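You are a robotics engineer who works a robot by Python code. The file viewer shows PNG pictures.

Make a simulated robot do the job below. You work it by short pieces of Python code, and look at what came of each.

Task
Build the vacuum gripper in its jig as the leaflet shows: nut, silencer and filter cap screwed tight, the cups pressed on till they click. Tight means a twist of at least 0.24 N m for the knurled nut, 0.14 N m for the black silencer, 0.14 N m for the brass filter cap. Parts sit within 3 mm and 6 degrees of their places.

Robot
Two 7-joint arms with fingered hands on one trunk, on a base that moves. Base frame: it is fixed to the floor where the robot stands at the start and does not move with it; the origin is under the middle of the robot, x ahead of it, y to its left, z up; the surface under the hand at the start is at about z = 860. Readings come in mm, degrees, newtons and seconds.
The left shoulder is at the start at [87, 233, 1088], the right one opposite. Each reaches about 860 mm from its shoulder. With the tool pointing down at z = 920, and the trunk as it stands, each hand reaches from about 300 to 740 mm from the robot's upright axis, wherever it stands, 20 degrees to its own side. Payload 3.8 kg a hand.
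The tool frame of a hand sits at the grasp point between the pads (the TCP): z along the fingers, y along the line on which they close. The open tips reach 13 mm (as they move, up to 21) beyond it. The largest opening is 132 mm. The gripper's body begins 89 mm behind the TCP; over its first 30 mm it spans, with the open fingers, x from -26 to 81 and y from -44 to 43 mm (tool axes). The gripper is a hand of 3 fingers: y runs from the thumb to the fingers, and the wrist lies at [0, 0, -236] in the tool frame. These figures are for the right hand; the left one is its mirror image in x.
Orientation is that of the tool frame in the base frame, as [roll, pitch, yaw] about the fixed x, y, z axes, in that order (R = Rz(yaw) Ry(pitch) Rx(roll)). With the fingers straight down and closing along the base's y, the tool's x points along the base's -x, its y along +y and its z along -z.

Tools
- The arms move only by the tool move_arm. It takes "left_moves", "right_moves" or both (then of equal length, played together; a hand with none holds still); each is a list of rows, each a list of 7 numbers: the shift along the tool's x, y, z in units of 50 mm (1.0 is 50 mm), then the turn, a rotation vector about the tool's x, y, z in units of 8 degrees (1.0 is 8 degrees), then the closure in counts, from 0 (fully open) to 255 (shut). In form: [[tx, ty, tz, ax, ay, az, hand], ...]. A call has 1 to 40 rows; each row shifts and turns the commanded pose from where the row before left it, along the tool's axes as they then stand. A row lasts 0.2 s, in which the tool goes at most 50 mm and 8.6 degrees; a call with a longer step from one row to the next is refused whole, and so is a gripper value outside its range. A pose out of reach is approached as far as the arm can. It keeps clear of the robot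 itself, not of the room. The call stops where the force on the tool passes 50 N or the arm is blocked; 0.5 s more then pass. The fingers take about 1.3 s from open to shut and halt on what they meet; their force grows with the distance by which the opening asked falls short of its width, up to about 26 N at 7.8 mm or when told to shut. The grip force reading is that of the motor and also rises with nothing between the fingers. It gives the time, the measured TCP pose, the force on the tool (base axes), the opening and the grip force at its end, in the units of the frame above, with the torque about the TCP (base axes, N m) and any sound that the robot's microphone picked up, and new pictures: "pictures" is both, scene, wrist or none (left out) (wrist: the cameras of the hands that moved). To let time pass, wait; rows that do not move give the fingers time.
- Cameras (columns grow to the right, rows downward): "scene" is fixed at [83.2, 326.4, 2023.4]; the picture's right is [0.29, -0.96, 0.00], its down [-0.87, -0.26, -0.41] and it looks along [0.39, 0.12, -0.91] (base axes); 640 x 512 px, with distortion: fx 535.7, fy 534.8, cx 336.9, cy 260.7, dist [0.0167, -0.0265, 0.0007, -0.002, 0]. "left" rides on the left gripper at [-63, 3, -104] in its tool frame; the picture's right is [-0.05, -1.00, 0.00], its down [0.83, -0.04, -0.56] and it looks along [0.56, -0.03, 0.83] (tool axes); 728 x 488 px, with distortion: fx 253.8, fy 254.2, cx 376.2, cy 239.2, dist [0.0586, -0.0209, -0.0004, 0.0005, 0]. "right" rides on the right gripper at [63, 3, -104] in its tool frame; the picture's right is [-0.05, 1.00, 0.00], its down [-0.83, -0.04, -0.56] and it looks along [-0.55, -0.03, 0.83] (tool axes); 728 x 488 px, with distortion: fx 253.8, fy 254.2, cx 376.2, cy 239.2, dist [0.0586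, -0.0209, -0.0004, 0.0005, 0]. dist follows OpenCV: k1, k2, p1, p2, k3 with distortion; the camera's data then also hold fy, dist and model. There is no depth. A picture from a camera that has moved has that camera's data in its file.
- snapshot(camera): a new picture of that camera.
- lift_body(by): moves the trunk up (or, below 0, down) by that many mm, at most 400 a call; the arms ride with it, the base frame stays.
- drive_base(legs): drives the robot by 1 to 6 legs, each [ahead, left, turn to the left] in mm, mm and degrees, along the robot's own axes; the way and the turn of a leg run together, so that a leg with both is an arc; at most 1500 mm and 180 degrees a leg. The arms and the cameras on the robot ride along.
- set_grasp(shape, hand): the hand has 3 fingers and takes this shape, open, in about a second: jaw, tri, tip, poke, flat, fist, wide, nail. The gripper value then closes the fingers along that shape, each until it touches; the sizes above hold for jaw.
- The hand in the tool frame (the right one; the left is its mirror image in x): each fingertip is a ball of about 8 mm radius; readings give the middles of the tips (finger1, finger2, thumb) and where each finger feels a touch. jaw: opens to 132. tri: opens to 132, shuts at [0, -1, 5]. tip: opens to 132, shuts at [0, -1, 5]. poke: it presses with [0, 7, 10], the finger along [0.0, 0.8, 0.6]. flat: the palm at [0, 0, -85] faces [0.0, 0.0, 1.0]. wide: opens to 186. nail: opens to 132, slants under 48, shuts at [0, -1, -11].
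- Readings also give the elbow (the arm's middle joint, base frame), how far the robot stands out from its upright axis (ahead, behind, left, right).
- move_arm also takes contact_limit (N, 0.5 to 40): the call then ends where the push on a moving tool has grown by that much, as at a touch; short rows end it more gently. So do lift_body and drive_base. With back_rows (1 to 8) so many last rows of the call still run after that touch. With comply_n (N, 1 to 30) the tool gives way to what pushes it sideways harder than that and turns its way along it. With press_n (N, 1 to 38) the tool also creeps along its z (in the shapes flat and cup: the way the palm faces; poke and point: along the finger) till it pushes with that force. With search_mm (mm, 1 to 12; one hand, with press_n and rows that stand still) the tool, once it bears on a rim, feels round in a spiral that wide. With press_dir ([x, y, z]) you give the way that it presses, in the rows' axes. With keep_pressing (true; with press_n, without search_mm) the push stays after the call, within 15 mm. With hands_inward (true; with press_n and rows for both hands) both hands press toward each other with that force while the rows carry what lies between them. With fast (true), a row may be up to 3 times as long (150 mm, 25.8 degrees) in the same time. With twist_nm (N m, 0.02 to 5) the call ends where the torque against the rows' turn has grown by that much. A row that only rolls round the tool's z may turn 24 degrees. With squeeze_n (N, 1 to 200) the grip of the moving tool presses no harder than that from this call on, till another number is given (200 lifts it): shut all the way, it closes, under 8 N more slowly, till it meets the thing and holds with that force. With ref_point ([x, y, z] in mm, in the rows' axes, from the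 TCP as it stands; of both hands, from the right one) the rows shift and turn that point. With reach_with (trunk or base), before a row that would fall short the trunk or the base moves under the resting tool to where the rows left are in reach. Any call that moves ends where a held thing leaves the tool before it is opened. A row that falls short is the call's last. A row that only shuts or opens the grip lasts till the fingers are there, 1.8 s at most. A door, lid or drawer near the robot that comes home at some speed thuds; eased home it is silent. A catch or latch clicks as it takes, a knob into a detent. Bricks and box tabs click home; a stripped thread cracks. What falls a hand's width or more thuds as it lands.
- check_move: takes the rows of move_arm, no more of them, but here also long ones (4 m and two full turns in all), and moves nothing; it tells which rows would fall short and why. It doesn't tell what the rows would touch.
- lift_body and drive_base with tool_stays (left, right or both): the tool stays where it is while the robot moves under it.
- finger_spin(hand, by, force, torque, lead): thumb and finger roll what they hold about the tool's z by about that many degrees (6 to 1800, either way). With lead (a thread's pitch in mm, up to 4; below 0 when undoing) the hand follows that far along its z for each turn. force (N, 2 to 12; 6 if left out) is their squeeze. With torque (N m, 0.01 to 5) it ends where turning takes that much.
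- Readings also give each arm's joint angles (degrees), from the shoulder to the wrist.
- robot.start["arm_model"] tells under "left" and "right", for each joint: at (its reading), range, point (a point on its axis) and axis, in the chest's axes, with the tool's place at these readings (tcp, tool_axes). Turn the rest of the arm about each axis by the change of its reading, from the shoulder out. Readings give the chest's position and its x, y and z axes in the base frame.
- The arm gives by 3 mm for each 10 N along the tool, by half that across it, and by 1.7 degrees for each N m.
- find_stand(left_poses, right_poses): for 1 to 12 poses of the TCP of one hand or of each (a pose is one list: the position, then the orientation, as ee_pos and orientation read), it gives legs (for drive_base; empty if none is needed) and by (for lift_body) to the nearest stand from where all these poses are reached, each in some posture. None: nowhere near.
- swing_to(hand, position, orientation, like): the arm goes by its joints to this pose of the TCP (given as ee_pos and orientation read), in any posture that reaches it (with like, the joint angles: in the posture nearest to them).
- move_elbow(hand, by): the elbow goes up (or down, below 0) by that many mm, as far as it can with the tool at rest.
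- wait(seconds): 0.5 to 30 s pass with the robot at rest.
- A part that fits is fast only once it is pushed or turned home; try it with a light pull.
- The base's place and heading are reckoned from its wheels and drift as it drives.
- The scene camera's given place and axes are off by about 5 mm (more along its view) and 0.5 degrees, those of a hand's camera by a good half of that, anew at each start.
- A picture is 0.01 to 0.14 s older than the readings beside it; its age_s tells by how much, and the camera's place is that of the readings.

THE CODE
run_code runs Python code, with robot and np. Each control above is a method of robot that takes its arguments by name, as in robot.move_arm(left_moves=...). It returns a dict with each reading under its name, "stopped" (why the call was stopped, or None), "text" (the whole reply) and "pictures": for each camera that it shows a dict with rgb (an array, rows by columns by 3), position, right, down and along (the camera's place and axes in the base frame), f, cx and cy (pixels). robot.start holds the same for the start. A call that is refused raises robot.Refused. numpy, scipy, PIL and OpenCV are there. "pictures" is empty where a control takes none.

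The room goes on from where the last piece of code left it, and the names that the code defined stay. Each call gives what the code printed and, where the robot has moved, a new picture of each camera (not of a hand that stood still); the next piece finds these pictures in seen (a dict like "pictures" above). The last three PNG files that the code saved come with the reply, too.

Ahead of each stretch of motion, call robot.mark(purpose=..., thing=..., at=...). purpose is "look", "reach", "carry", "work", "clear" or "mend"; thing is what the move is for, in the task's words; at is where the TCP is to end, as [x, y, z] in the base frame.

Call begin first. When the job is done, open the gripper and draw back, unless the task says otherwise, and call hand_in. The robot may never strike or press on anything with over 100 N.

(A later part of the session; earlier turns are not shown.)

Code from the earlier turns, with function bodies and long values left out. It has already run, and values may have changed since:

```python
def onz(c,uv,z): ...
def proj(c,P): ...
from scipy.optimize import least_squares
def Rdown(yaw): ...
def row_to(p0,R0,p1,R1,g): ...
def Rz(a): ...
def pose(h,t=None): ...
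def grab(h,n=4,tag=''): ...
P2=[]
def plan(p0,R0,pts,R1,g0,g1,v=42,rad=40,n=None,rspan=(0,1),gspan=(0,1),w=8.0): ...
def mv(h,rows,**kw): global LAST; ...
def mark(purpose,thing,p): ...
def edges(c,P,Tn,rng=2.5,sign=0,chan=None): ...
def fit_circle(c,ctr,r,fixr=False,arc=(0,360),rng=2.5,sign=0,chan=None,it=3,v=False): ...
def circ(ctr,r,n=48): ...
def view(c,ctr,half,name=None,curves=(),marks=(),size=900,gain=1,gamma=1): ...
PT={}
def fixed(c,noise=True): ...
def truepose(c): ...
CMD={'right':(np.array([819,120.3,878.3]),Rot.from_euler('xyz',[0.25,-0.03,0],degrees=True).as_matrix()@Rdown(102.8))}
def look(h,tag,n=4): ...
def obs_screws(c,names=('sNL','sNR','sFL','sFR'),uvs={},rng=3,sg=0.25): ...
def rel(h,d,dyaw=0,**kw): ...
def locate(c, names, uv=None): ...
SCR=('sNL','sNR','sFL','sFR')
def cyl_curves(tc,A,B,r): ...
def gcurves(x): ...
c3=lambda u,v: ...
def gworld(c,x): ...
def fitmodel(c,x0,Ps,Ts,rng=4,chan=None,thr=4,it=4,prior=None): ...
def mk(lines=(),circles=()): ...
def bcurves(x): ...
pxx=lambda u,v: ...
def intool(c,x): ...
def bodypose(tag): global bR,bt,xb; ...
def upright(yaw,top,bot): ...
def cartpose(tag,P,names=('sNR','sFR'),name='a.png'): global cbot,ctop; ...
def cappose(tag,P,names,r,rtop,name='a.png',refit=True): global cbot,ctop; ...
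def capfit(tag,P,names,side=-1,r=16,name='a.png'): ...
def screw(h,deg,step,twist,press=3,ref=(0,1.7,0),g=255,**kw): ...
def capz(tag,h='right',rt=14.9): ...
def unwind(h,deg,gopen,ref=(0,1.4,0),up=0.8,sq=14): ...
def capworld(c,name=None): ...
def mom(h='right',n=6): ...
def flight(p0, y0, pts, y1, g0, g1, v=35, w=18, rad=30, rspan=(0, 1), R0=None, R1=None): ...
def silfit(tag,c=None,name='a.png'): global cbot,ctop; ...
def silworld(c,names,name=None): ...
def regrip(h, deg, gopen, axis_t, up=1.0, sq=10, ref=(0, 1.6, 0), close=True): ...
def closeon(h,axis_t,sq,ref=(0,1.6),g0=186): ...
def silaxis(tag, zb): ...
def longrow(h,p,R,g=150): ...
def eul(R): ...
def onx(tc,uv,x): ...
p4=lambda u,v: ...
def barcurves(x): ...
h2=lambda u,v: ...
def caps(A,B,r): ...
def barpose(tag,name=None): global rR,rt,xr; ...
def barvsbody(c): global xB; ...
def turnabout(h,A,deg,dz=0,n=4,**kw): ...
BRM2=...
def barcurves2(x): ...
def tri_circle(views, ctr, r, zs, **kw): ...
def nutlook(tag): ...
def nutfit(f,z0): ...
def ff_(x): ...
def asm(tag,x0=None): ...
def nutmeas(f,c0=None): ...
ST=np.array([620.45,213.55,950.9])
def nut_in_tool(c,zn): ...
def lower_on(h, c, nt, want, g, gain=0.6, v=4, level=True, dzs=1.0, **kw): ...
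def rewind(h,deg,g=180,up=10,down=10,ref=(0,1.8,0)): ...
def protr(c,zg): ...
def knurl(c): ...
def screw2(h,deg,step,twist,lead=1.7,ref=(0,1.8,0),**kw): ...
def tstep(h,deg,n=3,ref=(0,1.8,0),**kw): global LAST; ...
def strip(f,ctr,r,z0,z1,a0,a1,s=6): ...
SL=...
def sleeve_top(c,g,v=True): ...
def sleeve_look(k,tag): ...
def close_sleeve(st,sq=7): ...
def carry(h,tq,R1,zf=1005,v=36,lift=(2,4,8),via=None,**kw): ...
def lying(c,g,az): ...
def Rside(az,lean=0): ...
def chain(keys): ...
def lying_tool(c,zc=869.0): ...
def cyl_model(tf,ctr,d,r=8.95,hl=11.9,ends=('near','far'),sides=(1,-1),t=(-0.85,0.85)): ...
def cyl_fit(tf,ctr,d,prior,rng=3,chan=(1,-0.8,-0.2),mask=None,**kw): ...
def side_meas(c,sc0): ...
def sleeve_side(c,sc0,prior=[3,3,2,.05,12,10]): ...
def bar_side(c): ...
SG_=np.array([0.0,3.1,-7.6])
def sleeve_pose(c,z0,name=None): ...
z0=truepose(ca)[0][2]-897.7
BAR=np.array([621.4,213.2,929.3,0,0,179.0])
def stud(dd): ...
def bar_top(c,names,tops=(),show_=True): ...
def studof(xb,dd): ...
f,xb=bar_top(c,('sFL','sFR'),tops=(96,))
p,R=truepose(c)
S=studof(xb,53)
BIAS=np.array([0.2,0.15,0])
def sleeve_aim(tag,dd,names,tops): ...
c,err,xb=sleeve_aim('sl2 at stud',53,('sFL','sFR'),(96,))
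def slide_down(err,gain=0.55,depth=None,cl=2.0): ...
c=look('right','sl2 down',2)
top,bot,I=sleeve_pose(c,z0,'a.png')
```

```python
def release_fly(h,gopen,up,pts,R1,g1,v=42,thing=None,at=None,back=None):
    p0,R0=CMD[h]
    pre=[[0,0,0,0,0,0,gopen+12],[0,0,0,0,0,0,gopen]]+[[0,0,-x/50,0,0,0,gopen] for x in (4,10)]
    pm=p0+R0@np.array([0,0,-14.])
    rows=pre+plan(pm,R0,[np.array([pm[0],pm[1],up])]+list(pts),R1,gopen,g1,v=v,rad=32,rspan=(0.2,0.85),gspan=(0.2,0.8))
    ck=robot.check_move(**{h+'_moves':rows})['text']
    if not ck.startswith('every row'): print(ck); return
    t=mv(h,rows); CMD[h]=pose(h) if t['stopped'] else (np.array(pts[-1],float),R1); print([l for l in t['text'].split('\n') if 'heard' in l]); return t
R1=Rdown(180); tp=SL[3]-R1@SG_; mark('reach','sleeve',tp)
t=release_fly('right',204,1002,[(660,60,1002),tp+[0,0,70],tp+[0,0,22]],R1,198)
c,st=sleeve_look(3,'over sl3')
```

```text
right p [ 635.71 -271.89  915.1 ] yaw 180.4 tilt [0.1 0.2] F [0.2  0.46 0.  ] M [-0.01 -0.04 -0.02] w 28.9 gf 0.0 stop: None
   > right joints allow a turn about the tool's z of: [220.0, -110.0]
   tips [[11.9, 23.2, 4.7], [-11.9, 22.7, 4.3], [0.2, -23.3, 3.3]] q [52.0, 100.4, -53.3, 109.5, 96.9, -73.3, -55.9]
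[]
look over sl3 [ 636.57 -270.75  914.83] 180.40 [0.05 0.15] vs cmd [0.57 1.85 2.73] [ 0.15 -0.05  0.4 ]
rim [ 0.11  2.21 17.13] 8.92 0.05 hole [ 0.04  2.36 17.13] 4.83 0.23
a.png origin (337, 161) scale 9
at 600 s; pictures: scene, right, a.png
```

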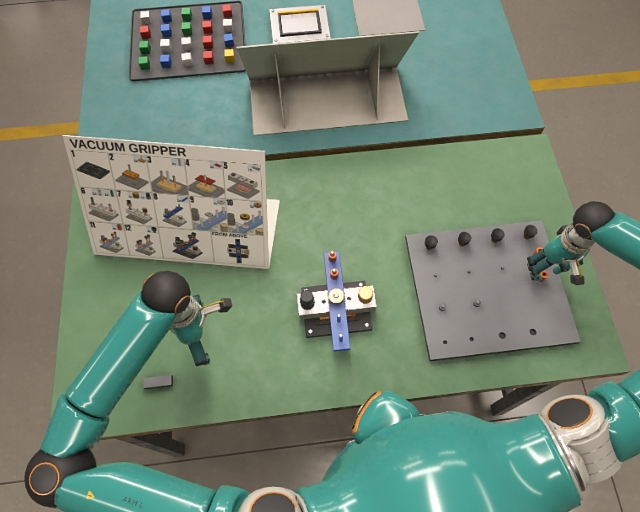

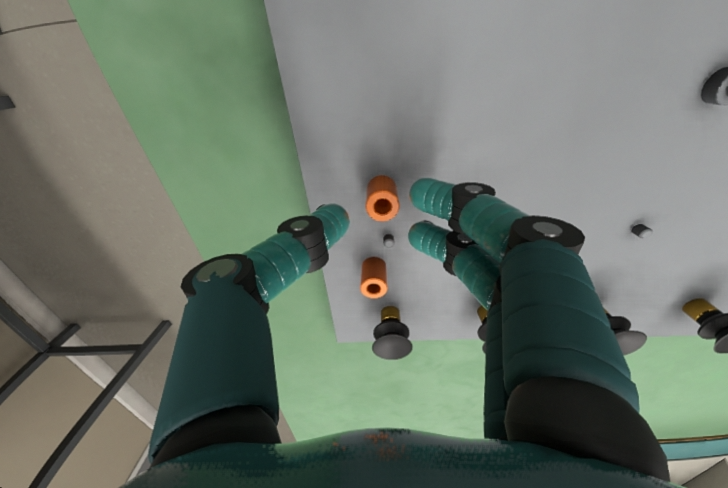

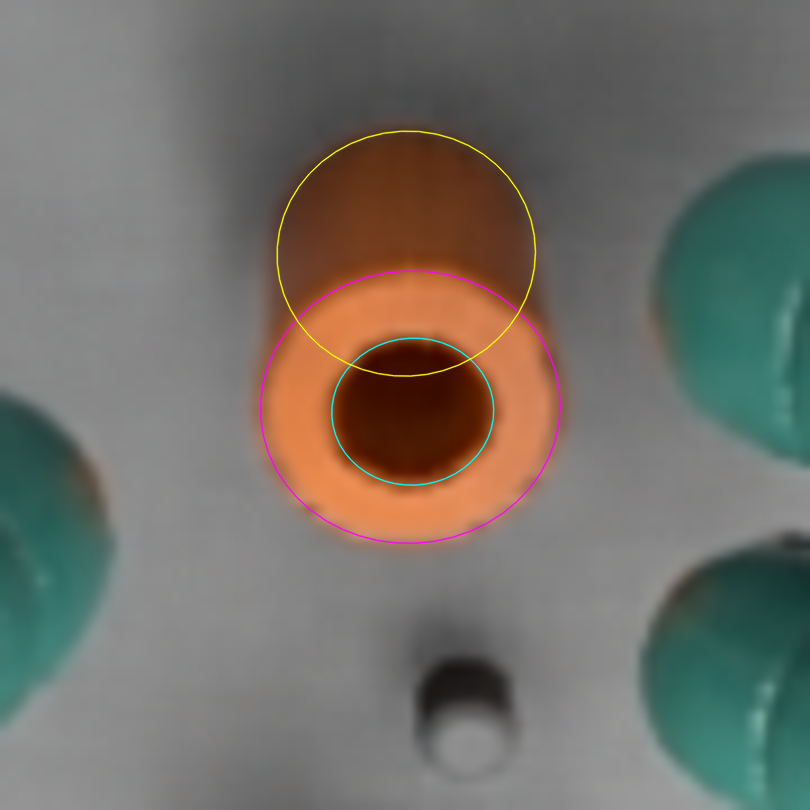

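```python
def take_sleeve(k,c,st):
    global z0
    t=lower_on('right',c,st,SG_,206,gain=0.55,v=7,contact_limit=4)
    c,st=sleeve_look(k,'at sl%d'%k)
    if t['stopped'] or np.abs(st-SG_).max()>2.6: print('not closing'); return c,st,False
    t=close_sleeve(st,4)
    ca=look('right','sl%d gripped'%k,2); z0=truepose(ca)[0][2]-897.7; top,bot,I1=sleeve_pose(ca,z0,'b.png'); return ca,st,True
c,st,ok=take_sleeve(3,c,st)
```

```text
right p [ 636.41 -273.51  888.  ] yaw 180.4 tilt [0.1 0.2] F [-0.35  0.93  2.3 ] M [ 0.01 -0.   -0.02] w 26.6 gf 0.0 stop: None
   > right_touch: [[11.8, 20.4, 14.2], -, [1.4, -25.4, 14.5]]
   > right joints allow a turn about the tool's z of: [220.0, -110.0]
   tips [[11.7, 21.0, 5.1], [-12.9, 20.6, 4.7], [0.3, -22.4, 4.1]] q [49.7, 98.6, -54.4, 108.8, 94.5, -70.5, -55.5]
asked [ -0.01  -0.38 -24.72]
look at sl3 [ 636.34 -272.8   888.4 ] 180.37 [0.07 0.18] vs cmd [-0.22 -1.67 -1.71] [ 0.18 -0.07 -0.03]
rim [-0.19  3.65 -9.29] 8.93 0.04 hole [-0.53  3.72 -9.29] 4.94 0.13
a.png origin (342, 189) scale 9
right p [ 636.28 -273.56  888.  ] yaw 180.4 tilt [0.1 0.1] F [ 0.85 -0.05 -0.7 ] M [-0.02  0.01 -0.03] w 15.3 gf 4.6 stop: stopped in row 3 (right hand): the held thing left the tool; the commanded pose is now the measured one
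   > right joints allow a turn about the tool's z of: [220.0, -110.0]
   > stopped in row 3 (right hand): the held thing left the tool; the commanded pose is now the measured one
   tips [[12.2, 14.9, 5.3], [-12.6, 14.9, 5.5], [0.2, -15.7, 4.2]] q [49.7, 98.7, -54.4, 108.9, 94.5, -70.5, -55.4]
look sl3 gripped [ 636.15 -272.88  888.24] 180.37 [0.07 0.11] vs cmd [-0.67 -2.05 -3.04] [ 0.11 -0.07 -0.03]
sl3 gripped top [-0.46  3.43 -9.46] r 4.91 bot [-0.38  3.03 14.14] res 0.11 10
b.png origin (345, 181) scale 8
at 602 s; pictures: scene, right, a.png, b.png
```

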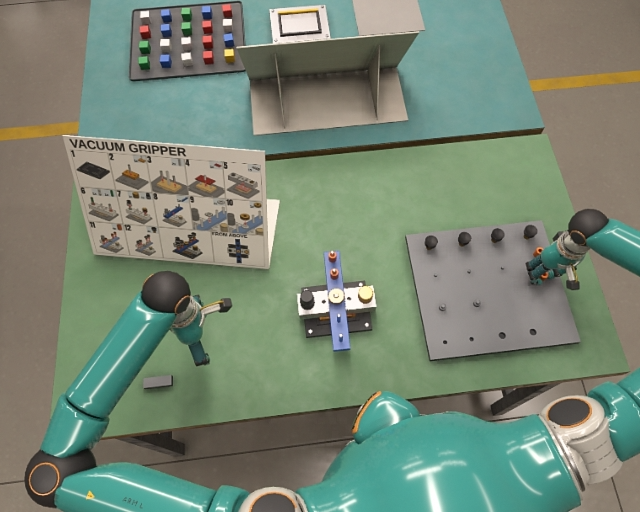

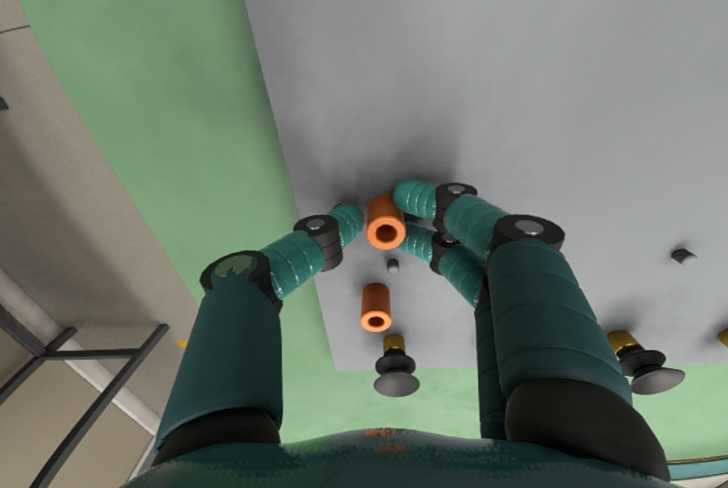

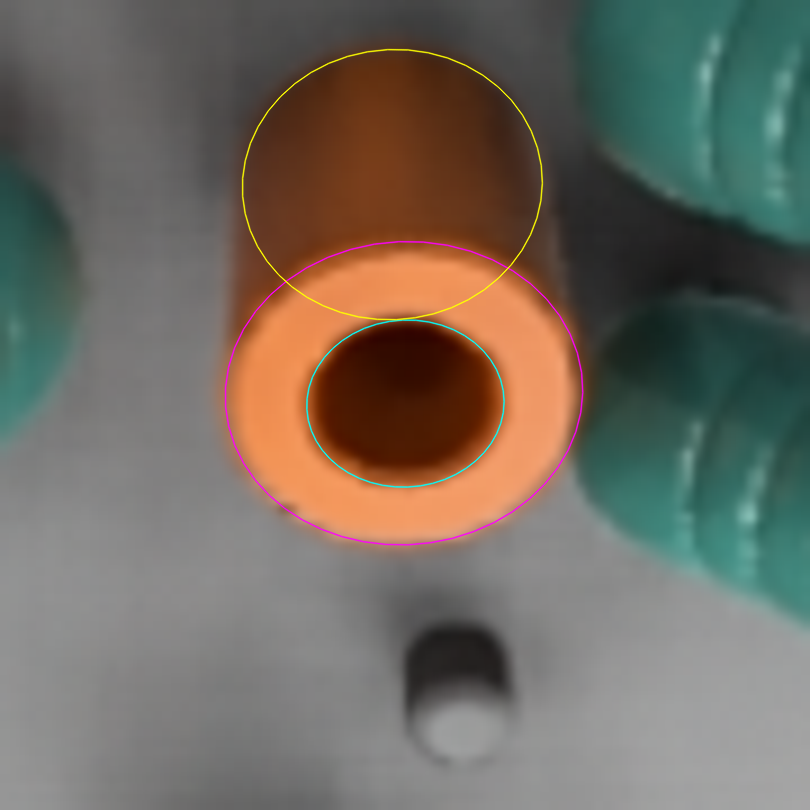

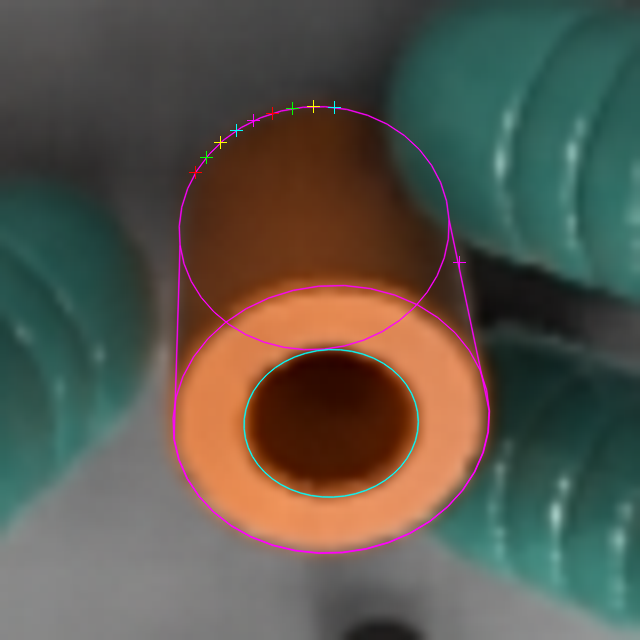

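```python
CMD['right']=pose('right'); p0,R0=CMD['right']
t=mv('right',[[0,0,-0.7/50,0,0,0,230]]+[[0,0,0,0,0,0,g] for g in (240,255,255,255)],squeeze_n=4); CMD['right']=(p0+[0,0,0.7],R0)
ca=look('right','sl3 gripped',2); z0=truepose(ca)[0][2]-897.7; top,bot,I1=sleeve_pose(ca,z0,'b.png')
```

```text
right p [ 636.18 -273.52  887.8 ] yaw 180.4 tilt [-0.   0.1] F [-0.75  0.77  0.3 ] M [0.02 0.   0.  ] w 13.0 gf 3.5 stop: None
   > right_touch: [[6.8, 8.4, 5.3], [-5.8, 9.0, 4.1], [-1.9, -7.8, 6.5]]
   > right joints allow a turn about the tool's z of: [220.0, -110.0]
   tips [[13.2, 14.0, 5.3], [-11.9, 13.9, 3.6], [-0.1, -13.1, 4.6]] q [49.7, 98.6, -54.4, 108.9, 94.5, -70.5, -55.4]
look sl3 gripped [ 636.08 -272.79  888.14] 180.37 [0.02 0.11] vs cmd [-0.2   0.77 -0.56] [ 0.    0.08 -0.03]
sl3 gripped top [-0.53  3.09 -9.56] r 4.96 bot [-0.23  3.22 14.04] res 0.11 11
b.png origin (345, 181) scale 8
at 604 s; pictures: scene, b.png
```

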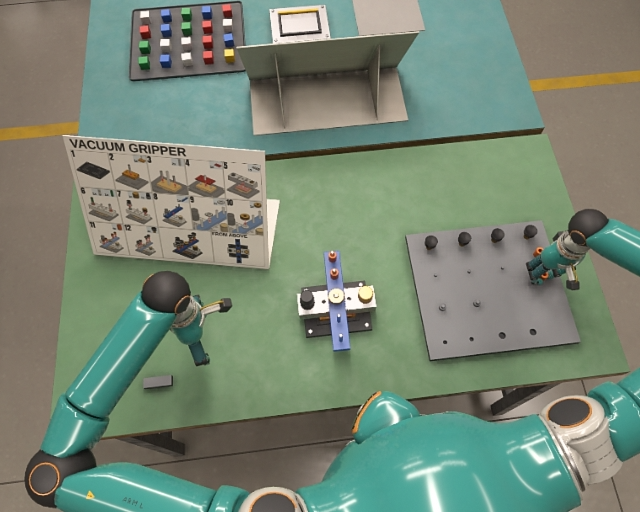

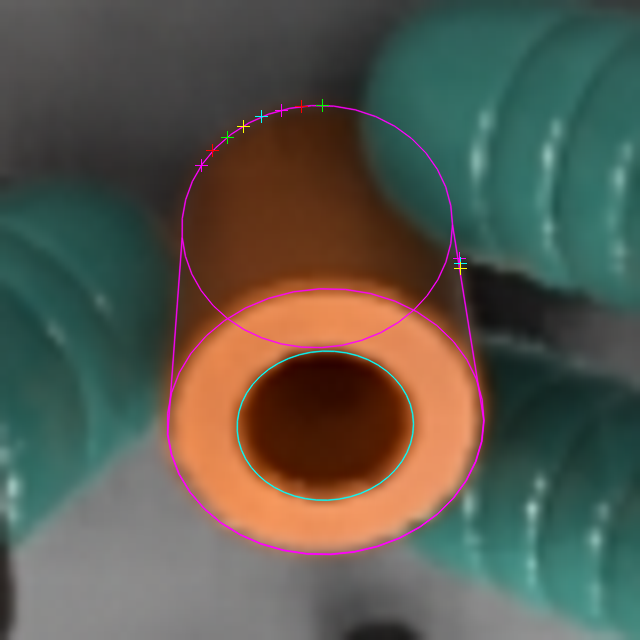

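```python
def carry_sleeve(dd,yaw=180,gap=16,off=(1.2,0.8)):
    S=stud(dd); R1=Rdown(yaw); tq=S-R1@np.array([-0.4,3.1,0]); tq[2]=964+23.6+z0+gap; tq[:2]+=off
    mark('carry','sleeve',[tq[0],tq[1],930+23.6+z0]); p0,R0=CMD['right']
    pre=[[0,0,-x/50,0,0,0,255] for x in (2,5,9)]; pm=p0+R0@np.array([0,0,-16.])
    rows=pre+plan(pm,R0,[pm+[0,8,55],np.array([tq[0]*0.8+p0[0]*0.2,110,tq[2]+3]),tq],R1,255,255,v=27,rad=50)
    ck=robot.check_move(right_moves=rows)['text']
    if not ck.startswith('every row'): print(ck); return
    t=mv('right',rows); CMD['right']=pose('right') if t['stopped'] else (tq,R1); return t
t=carry_sleeve(-53,off=(0,0.8))
c=look('right','sl3 over stud',2); top,bot,I2=sleeve_pose(c,z0,'a.png')
f=fixed(c); view(f,[380,190],(200,170),'c.png',curves=barcurves2(BAR),marks=[PT[n] for n in SCR],size=1200,gain=1.1)
```

```text
right p [569.66 212.23 992.8 ] yaw 179.7 tilt [0.1 0.4] F [-0.42  0.3   0.1 ] M [-0.01  0.01 -0.02] w 12.5 gf 2.6 stop: None
   > right_touch: [[6.4, 8.1, 4.8], [-6.2, 8.9, 4.1], [-1.6, -4.8, 4.5]]
   > right joints allow a turn about the tool's z of: [160.0, -180.0]
   tips [[13.2, 14.0, 5.3], [-11.9, 13.9, 3.6], [0.3, -13.2, 2.6]] q [96.5, 29.9, -64.2, 100.6, 90.6, -98.0, 10.2]
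look sl3 over stud [569.07 212.11 992.63] 179.75 [0.06 0.38] vs cmd [ 1.54  0.15 -1.41] [ 0.38 -0.06 -0.25]
sl3 over stud top [-0.19  3.9  -9.56] r 5.02 bot [-0.47  3.41 14.04] res 0.16 10
a.png origin (346, 181) scale 8
c.png origin (180, 20) scale 3
at 609 s; pictures: scene, right, a.png, c.png
```

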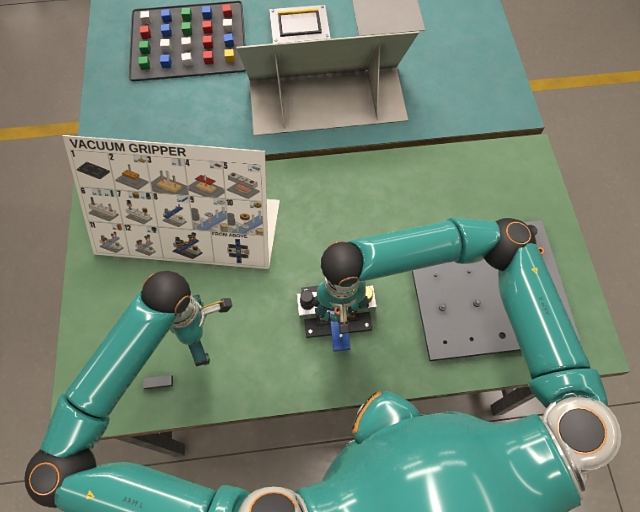

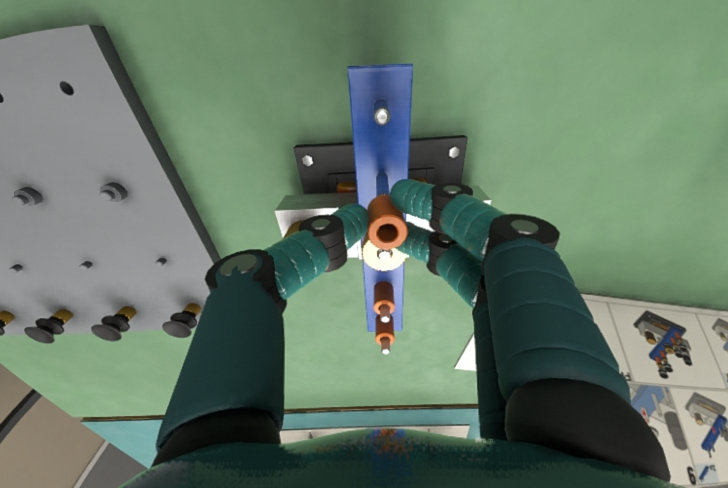

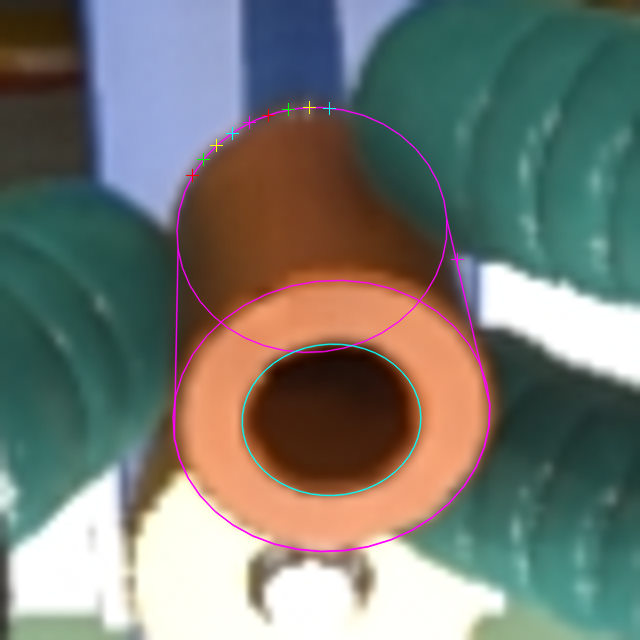

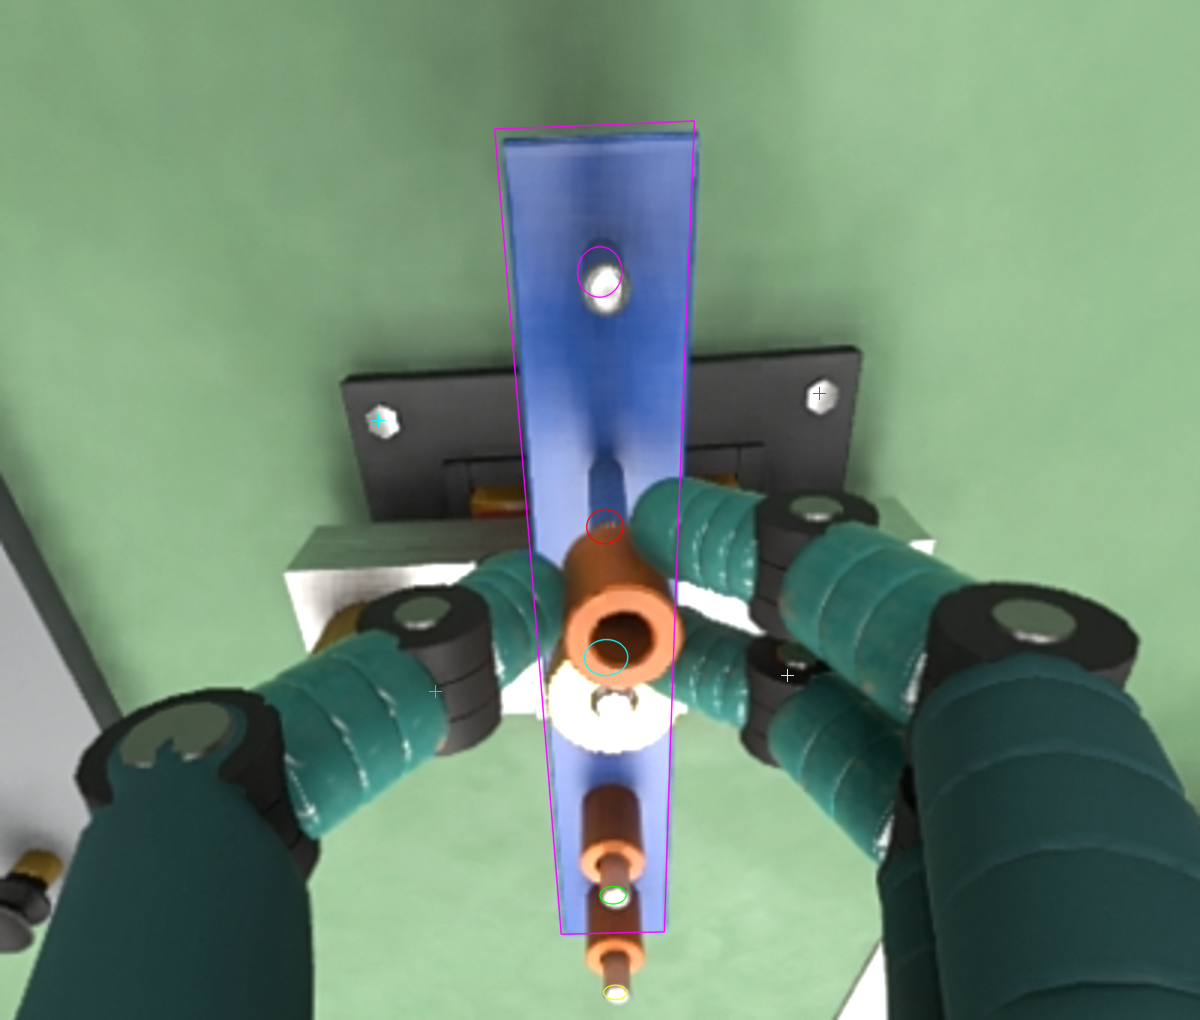

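```python
obs_screws(c,('sNL','sNR'),rng=3); locate(c,SCR); f=fixed(c)
for dd,g in ((-96,[526.8,215.3,964]),(53,stud(53)),(96,stud(96))): print(dd,fit_circle(f,g,3.3,rng=2.5,it=4),stud(dd))
x,res,n=fitmodel(f,BAR+[1,0,0,0,0,0],*BRM2,rng=4,chan=(0,-1,1),prior=[5,5,3,1,3,3]); print(x,res,n)
view(f,[381,130],(60,80),'a.png',curves=barcurves2(x),size=1120,gain=1.2)
cs=grab('scene',4,'s'); view(cs,[338,300],(60,60),'b.png',size=960)
```

```text
sl3 over stud sNL [1.03 1.01 0.  ] r 4.78 rms 0.13
sl3 over stud sNR [0.46 1.17 0.  ] r 4.91 rms 0.12
n [-0.59 -0.74  0.12 -0.07  0.04  0.05] res [ 0.01 -1.1  -0.49  0.89]
-96 (array([526.95, 215.2 , 964.  ]), np.float64(2.4614455769019044), np.float64(0.1921763007279056)) [524.95 215.18 964.  ]
53 (array([673.92, 211.93, 964.  ]), np.float64(3.4761034325408695), np.float64(0.1955155867825404)) [673.91 212.01 964.  ]
96 (array([716.65, 210.95, 964.  ]), np.float64(3.3476282094235223), np.float64(0.3186548034033906)) [716.9  211.09 964.  ]
[621.83 213.06 930.24   0.14  -0.87 178.76] 0.1851853848542419 147
a.png origin (321, 50) scale 7
b.png origin (278, 240) scale 8
at 609 s; pictures: a.png, b.png
```

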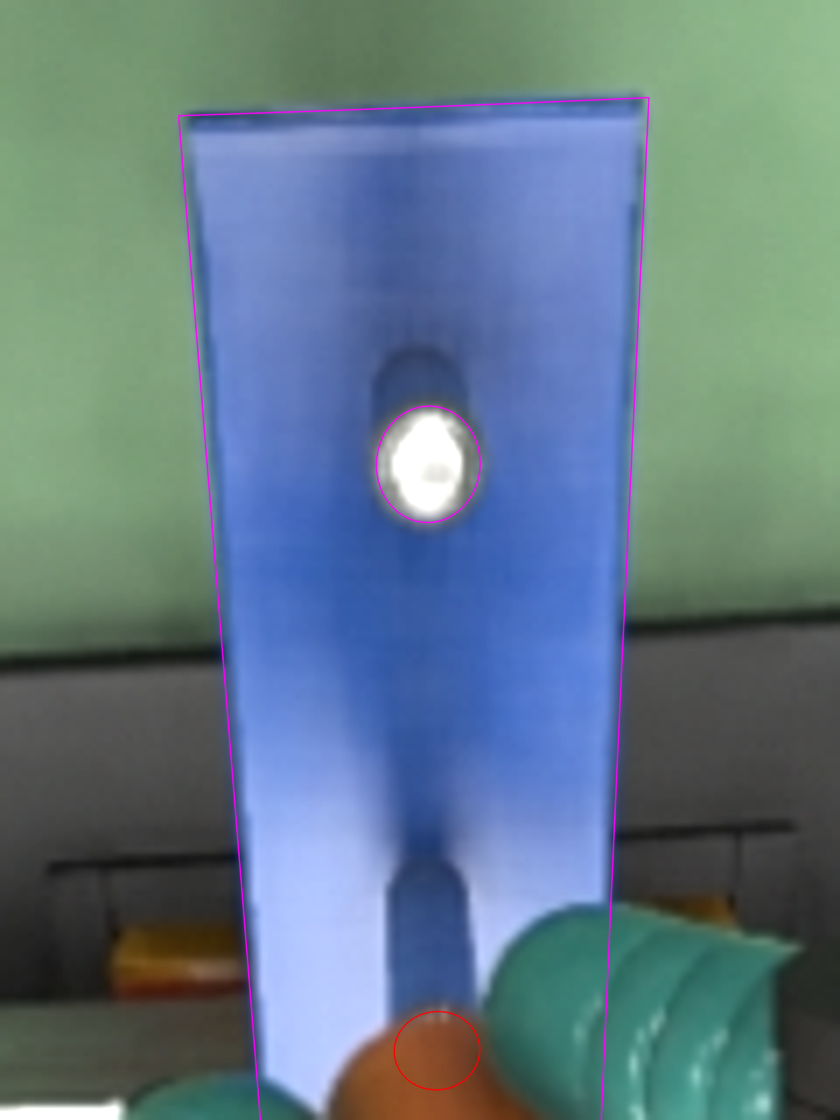

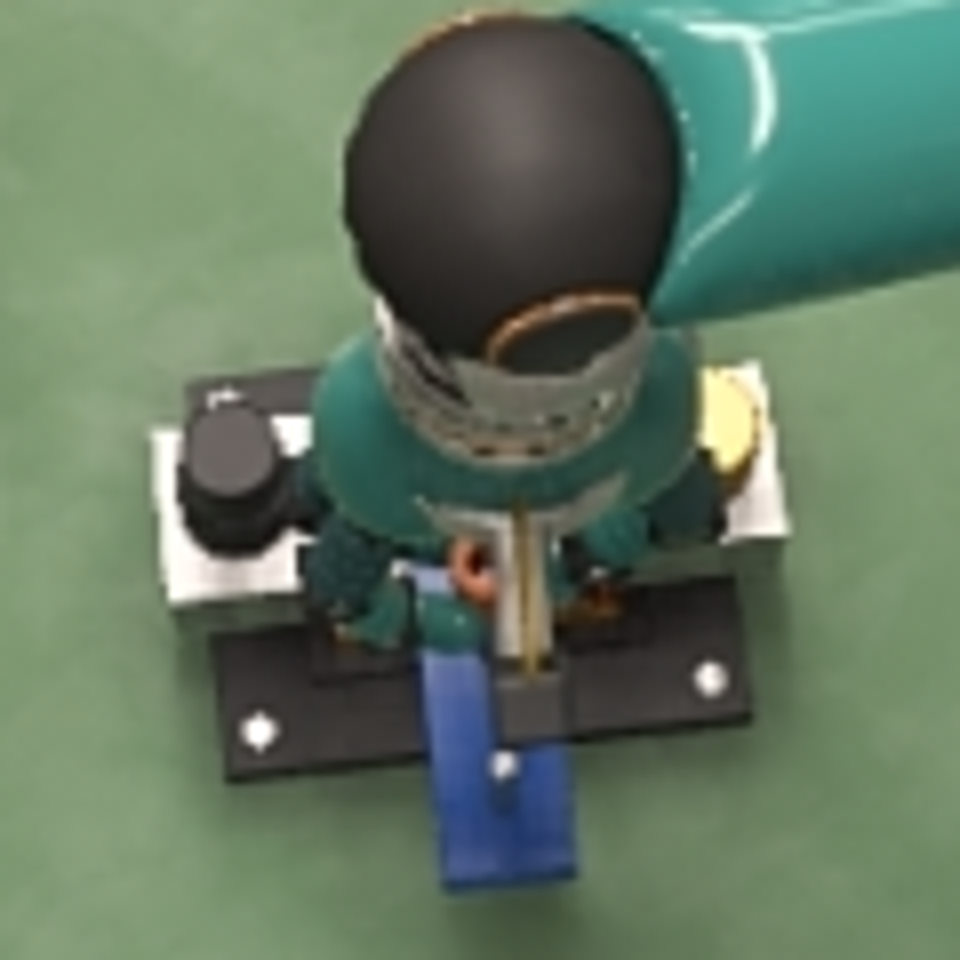

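```python
def lean_check(c,dd,g,zb=930):
    f=fixed(c); o=fit_circle(f,g,3.3,rng=2.0,it=4)
    cam=f['position']; az=np.degrees(np.arctan2(cam[1]-g[1],cam[0]-g[0]))
    b=fit_circle(f,[o[0][0],o[0][1],zb],4.0,fixr=True,rng=1.5,arc=(az-75,az+75),it=4)
    print(c['tag'],dd,'top',np.round(o[0],2),'base',np.round(b[0],2),'rms %.2f'%b[2])
lean_check(c,-96,[526.9,215.2,964]); lean_check(c,-96,[526.9,215.2,966],931.5)
tags={cc['tag']:cc for cc in P2}
lean_check(tags['nut tight'],-96,[525.3,215.5,964],929.3); lean_check(tags['nut at stud'],-96,[524.8,213.5,964],929.3)
# bar width at its near end gives its height
for cc in (c,):
    ff=fixed(cc)
    for D_ in (512,530,550):
        w=[]
        for sg in (1,-1):
            P=np.array([[D_+k,215.2-(D_-525)*0.021+sg*18,929.3] for k in np.linspace(-4,4,9)]); e,s_,n=edges(ff,P,np.tile([1.,0,0],(9,1)),3,chan=(0,-1,1)); w.append(np.median(onz(ff,e,929.3)[:,1]))
        print(D_,w[0]-w[1])
ff=fixed(tags['after mend'])
for D_ in (545,560,580):
    w=[]
    for sg in (1,-1):
        P=np.array([[D_+k,213.6+sg*18,929.3] for k in np.linspace(-4,4,9)]); e,s_,n=edges(ff,P,np.tile([1.,0,0],(9,1)),3,chan=(0,-1,1)); w.append(np.median(onz(ff,e,929.3)[:,1]))
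    print('ref',D_,w[0]-w[1])
def ln(A,B): return np.linspace(A,B,20)
cur=[ln((592.3,174,883.9),(592.3,254,883.9)),ln((591.3,174,876),(591.3,254,876)),ln((596,128,917),(596,298,917)),ln((596,128,887),(596,298,887))]
view(f,[335,195],(70,35),'a.png',curves=cur,size=1400,gain=1.8)
```

```text
sl3 over stud -96 top [526.95 215.2  964.  ] base [526.53 215.18 930.  ] rms 0.08
sl3 over stud -96 top [526.67 215.17 966.  ] base [526.41 215.18 931.5 ] rms 0.08
nut tight -96 top [525.62 215.72 964.  ] base [525.84 215.97 929.3 ] rms 0.04
nut at stud -96 top [525.  213.2 964. ] base [525.55 212.82 929.3 ] rms 0.04
512 35.8878917147843
530 35.761564521063946
550 36.06384838224787
ref 545 35.9472484858089
ref 560 36.09964481301856
ref 580 36.28232328856794
a.png origin (265, 160) scale 10
at 609 s; pictures: a.png
```

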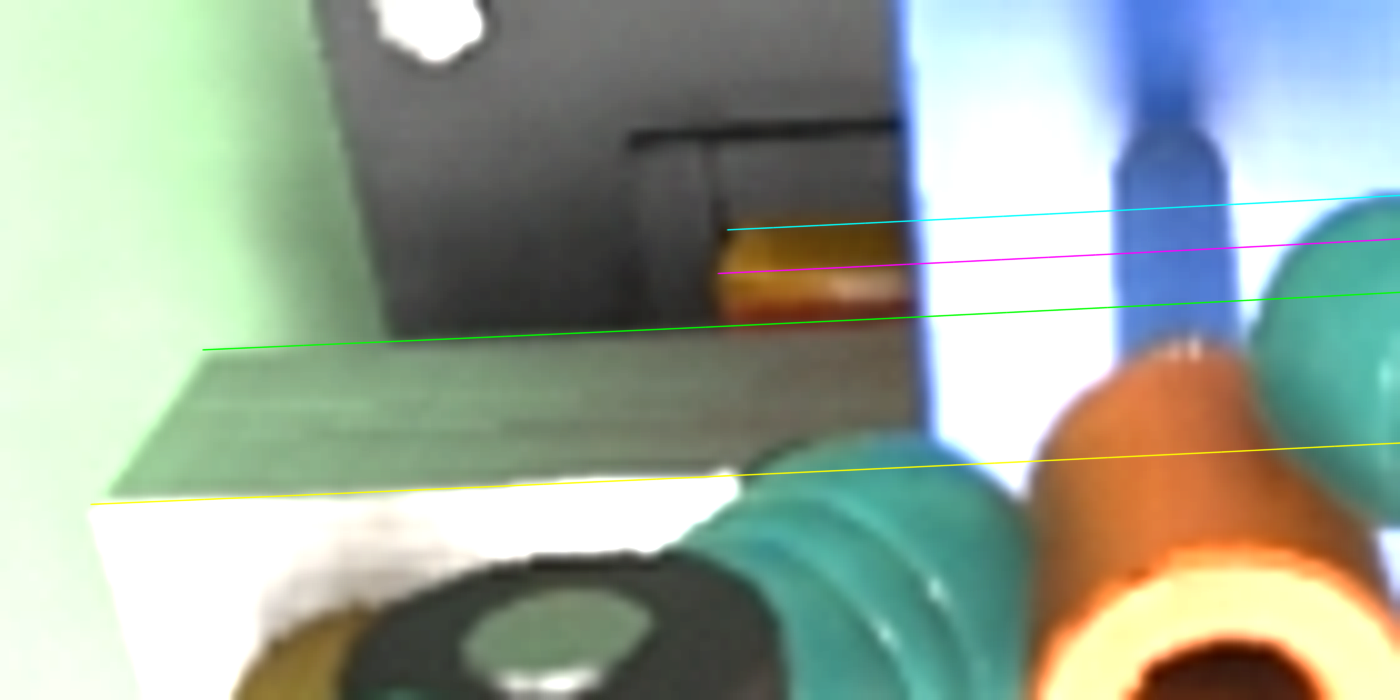

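```python
def stud_local(f,S,zlow=929.3,t=(-0.9,-0.3),hl=17.35):
    x=np.zeros(2); rho=lambda r:np.sign(r)*0.4*np.sqrt(np.log1p((r/0.4)**2))
    def mod(x): return cyl_model(f,np.array([S[0]+x[0],S[1]+x[1],zlow+hl]),[0,0,1],r=3.95,hl=hl,ends=('far',),t=t)
    for k in range(4):
        P,Tn=mod(x); e,s_,n=edges(f,P,Tn,2.5 if k==0 else 1.2); ok=s_>0.1*np.percentile(s_,70)
        s=least_squares(lambda y:np.r_[rho(((proj(f,mod(y)[0])-e)*n).sum(1)[ok]),y/2*.3],x); x=s.x
    return np.array([S[0]+x[0],S[1]+x[1],964.]),np.median(np.abs(s.fun[:-2]))
print('check on sl2:',stud_local(fixed(tags['sl2 at stud']),stud(53))[0],truepose(tags['sl2 down'])[0]+[0,3.1,0])
BAR[:]=[622.2,213.1,929.3,0,0,178.8]
S,res=stud_local(f,stud(-53)); print(S,res,stud(-53))
p,R=truepose(c); err=S-(p+R@(bot-BIAS)); print(err)
def sleeve_aim(tag,dd,names):
    c=look('right',tag,3); top,bot,I=sleeve_pose(c,z0); bot=bot-BIAS
    obs_screws(c,names,rng=3); locate(c,SCR); f=fixed(c); p,R=truepose(c); S,res=stud_local(f,stud(dd),t=(-0.95,-0.6)); err=S-(p+R@bot)
    print('   stud',np.round(S,2),'model',np.round(stud(dd),2),'err',np.round(err,2),'lean',np.round(np.degrees((R@(top-bot))[:2]/23.6),1))
    view(f,S,(45,50),'a.png',curves=[cyl_curves(f,S-[0,0,34.7],S,4),cyl_curves(f,p+R@bot,p+R@top,8.9)],size=900,gain=1.2)
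    return c,err
t=rel('right',np.r_[err[:2]*0.55,err[2]+3.0],pk=dict(v=6),contact_limit=2)
c,err=sleeve_aim('sl3 at stud',-53,('sNL','sNR'))
```

```text
check on sl2: [673.43 212.11 964.  ] [675.02 211.88 947.04]
[569.24 214.17 964.  ] 0.006509640972602645 [569.21 214.21 964.  ]
[  0.14  -0.45 -14.69]
right p [566.72 213.01 981.1 ] yaw 179.9 tilt [0.  0.5] F [ 0.05 -0.13 -0.1 ] M [-0.01  0.   -0.01] w 12.1 gf 3.3 stop: None
   > right_touch: [[7.3, 7.9, 5.3], [-5.8, 8.2, 5.3], [-1.2, -5.3, 4.4]]
   > right joints allow a turn about the tool's z of: [160.0, -180.0]
   tips [[12.2, 12.5, 4.7], [-11.7, 14.0, 4.6], [-0.7, -12.9, 3.8]] q [95.4, 29.5, -65.0, 101.0, 89.4, -97.1, 10.4]
look sl3 at stud [567.21 213.66 981.68] 179.85 [0.06 0.44] vs cmd [-0.4   1.95 -0.67] [ 0.44 -0.06 -0.15]
sl3 at stud top [-0.23  3.98 -9.56] r 5.01 bot [-0.66  3.19 14.04] res 0.05 9
sl3 at stud sNL [-0.27  0.59  0.  ] r 4.78 rms 0.11
sl3 at stud sNR [-0.56  0.93  0.  ] r 4.90 rms 0.12
n [ 0.2  -0.53  0.34 -0.05 -0.02  0.02] res [ 0.09 -0.4  -0.4   0.63]
   stud [569.24 214.38 964.  ] model [569.21 214.21 964.  ] err [ 0.89 -1.83 -4.03] lean [-1.6  1.9]
a.png origin (335, 159) scale 9
at 610 s; pictures: scene, right, a.png
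```

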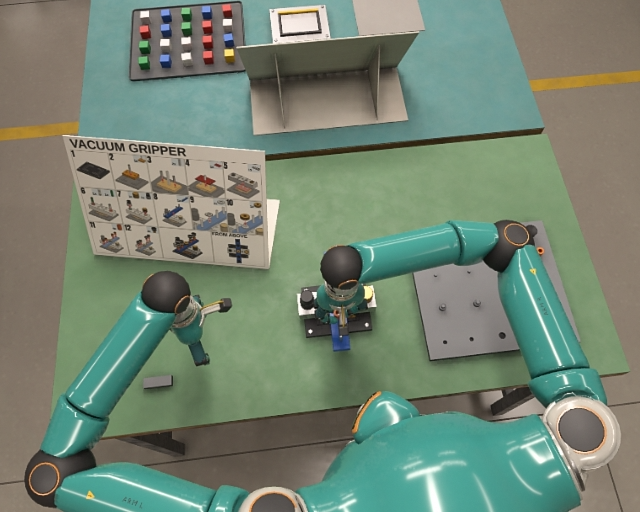

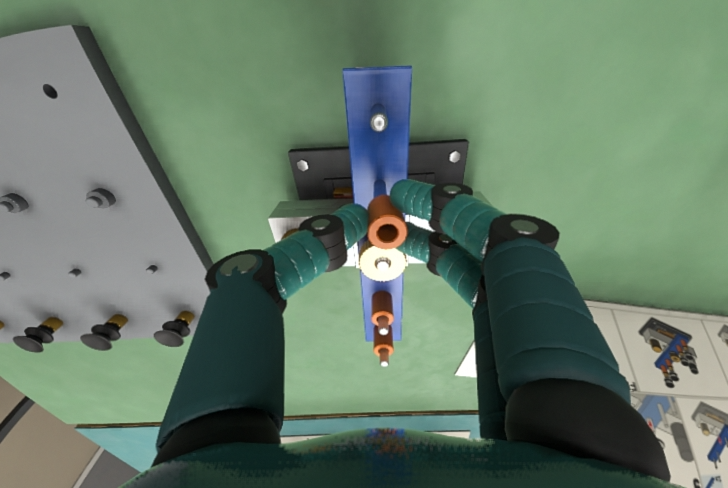

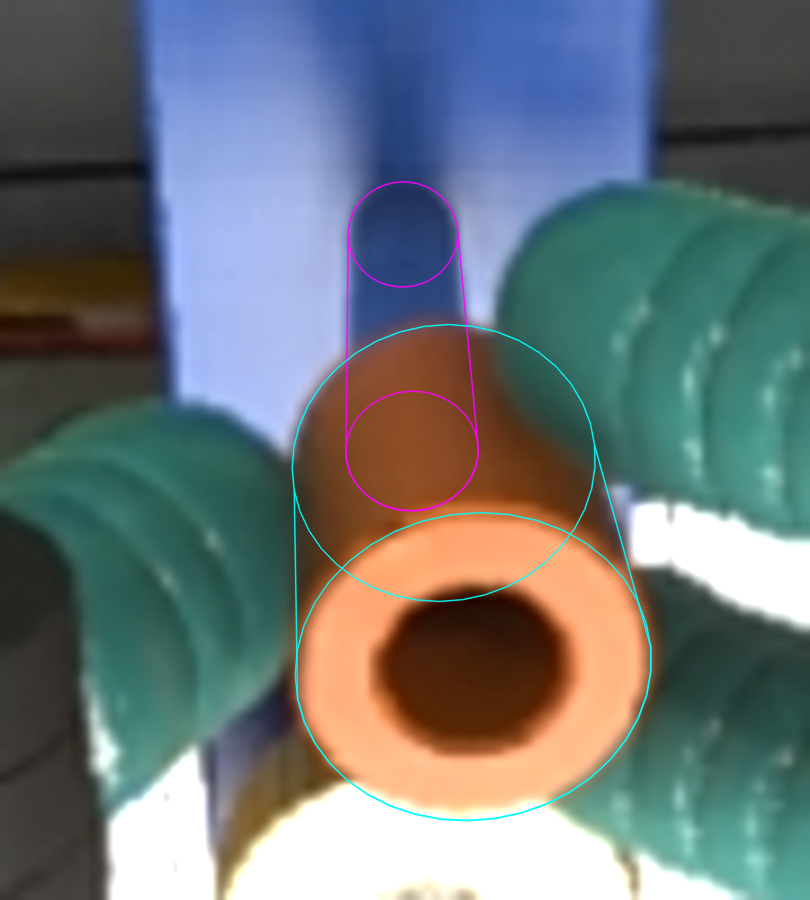

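```python
t=rel('right',[0.6,-1.2,-1.2],pk=dict(n=2))
c,err=sleeve_aim('sl3 at stud 2',-53,('sNL','sNR'))
```

```text
right p [567.34 209.99 981.8 ] yaw 179.7 tilt [0.1 0.4] F [-0.55  0.25 -0.6 ] M [0.02 0.01 0.04] w 12.1 gf 3.2 stop: None
   > right_touch: [[7.3, 6.9, 5.3], [-6.2, 8.5, 5.1], [-0.7, -5.1, 4.2]]
   > right joints allow a turn about the tool's z of: [160.0, -180.0]
   tips [[12.2, 12.5, 4.7], [-11.7, 13.3, 5.8], [-0.2, -13.4, 3.2]] q [95.2, 29.9, -65.0, 101.3, 89.3, -97.1, 10.3]
look sl3 at stud 2 [567.69 210.86 981.25] 179.79 [0.08 0.4 ] vs cmd [-0.52  0.35  0.1 ] [ 0.4  -0.08 -0.21]
sl3 at stud 2 top [-0.54  3.55 -9.56] r 5.00 bot [-0.59  2.81 14.04] res 0.08 10
sl3 at stud 2 sNL [-0.02  0.66  0.  ] r 4.82 rms 0.10
sl3 at stud 2 sNR [-0.33  0.27  0.  ] r 4.91 rms 0.12
n [ 0.25 -0.32 -0.37 -0.03 -0.01  0.03] res [-0.54 -0.51  0.36  0.52]
   stud [569.32 214.39 964.  ] model [569.21 214.21 964.  ] err [ 0.55  1.14 -2.87] lean [-0.7  1.8]
a.png origin (340, 159) scale 9
at 611 s; pictures: scene, a.png
```

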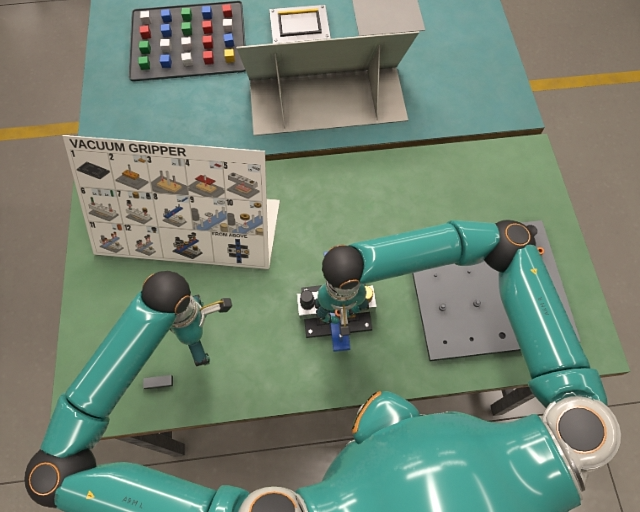

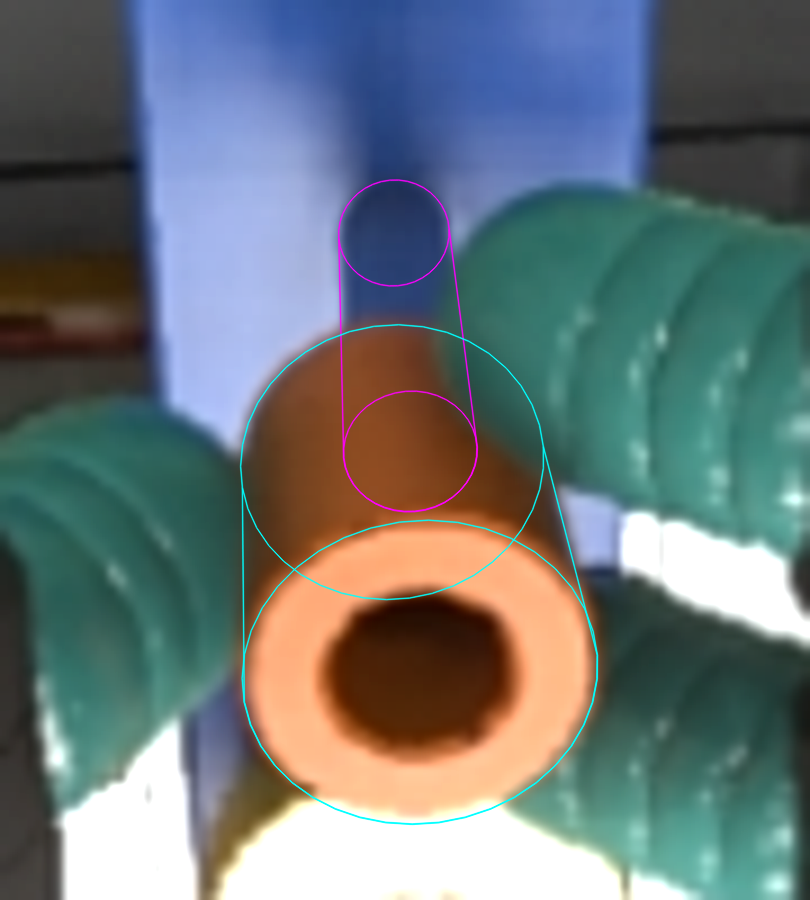

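```python
t=slide_down(np.array([0.2,0.8,err[2]]),0.6,depth=-err[2]+30.5)
c=look('right','sl3 down',2); top,bot,I=sleeve_pose(c,z0,'a.png'); print('foot z',truepose(c)[0][2]-bot[2])
```

```text
right p [569.43 210.25 948.4 ] yaw 179.7 tilt [0.1 0.4] F [ 0.1  -0.26 -1.1 ] M [-0.    0.02  0.  ] w 12.2 gf 3.4 stop: None
   > right_touch: [[7.2, 7.3, 5.2], [-6.4, 9.4, 4.8], [-1.1, -4.8, 2.9]]
   > right joints allow a turn about the tool's z of: [160.0, -180.0]
   tips [[12.2, 12.5, 4.7], [-12.6, 13.7, 5.0], [-0.2, -13.4, 3.2]] q [92.4, 29.1, -67.2, 101.0, 86.0, -94.8, 9.7]
look sl3 down [569.72 211.62 948.92] 179.75 [0.1 0.4] vs cmd [1.39 0.62 1.14] [ 0.4  -0.1  -0.25]
sl3 down top [-0.32  3.4  -9.56] r 5.16 bot [-0.69  3.2  14.04] res 0.07 11
a.png origin (345, 181) scale 8
foot z 934.8764358688209
at 614 s; pictures: scene, right, a.png
```

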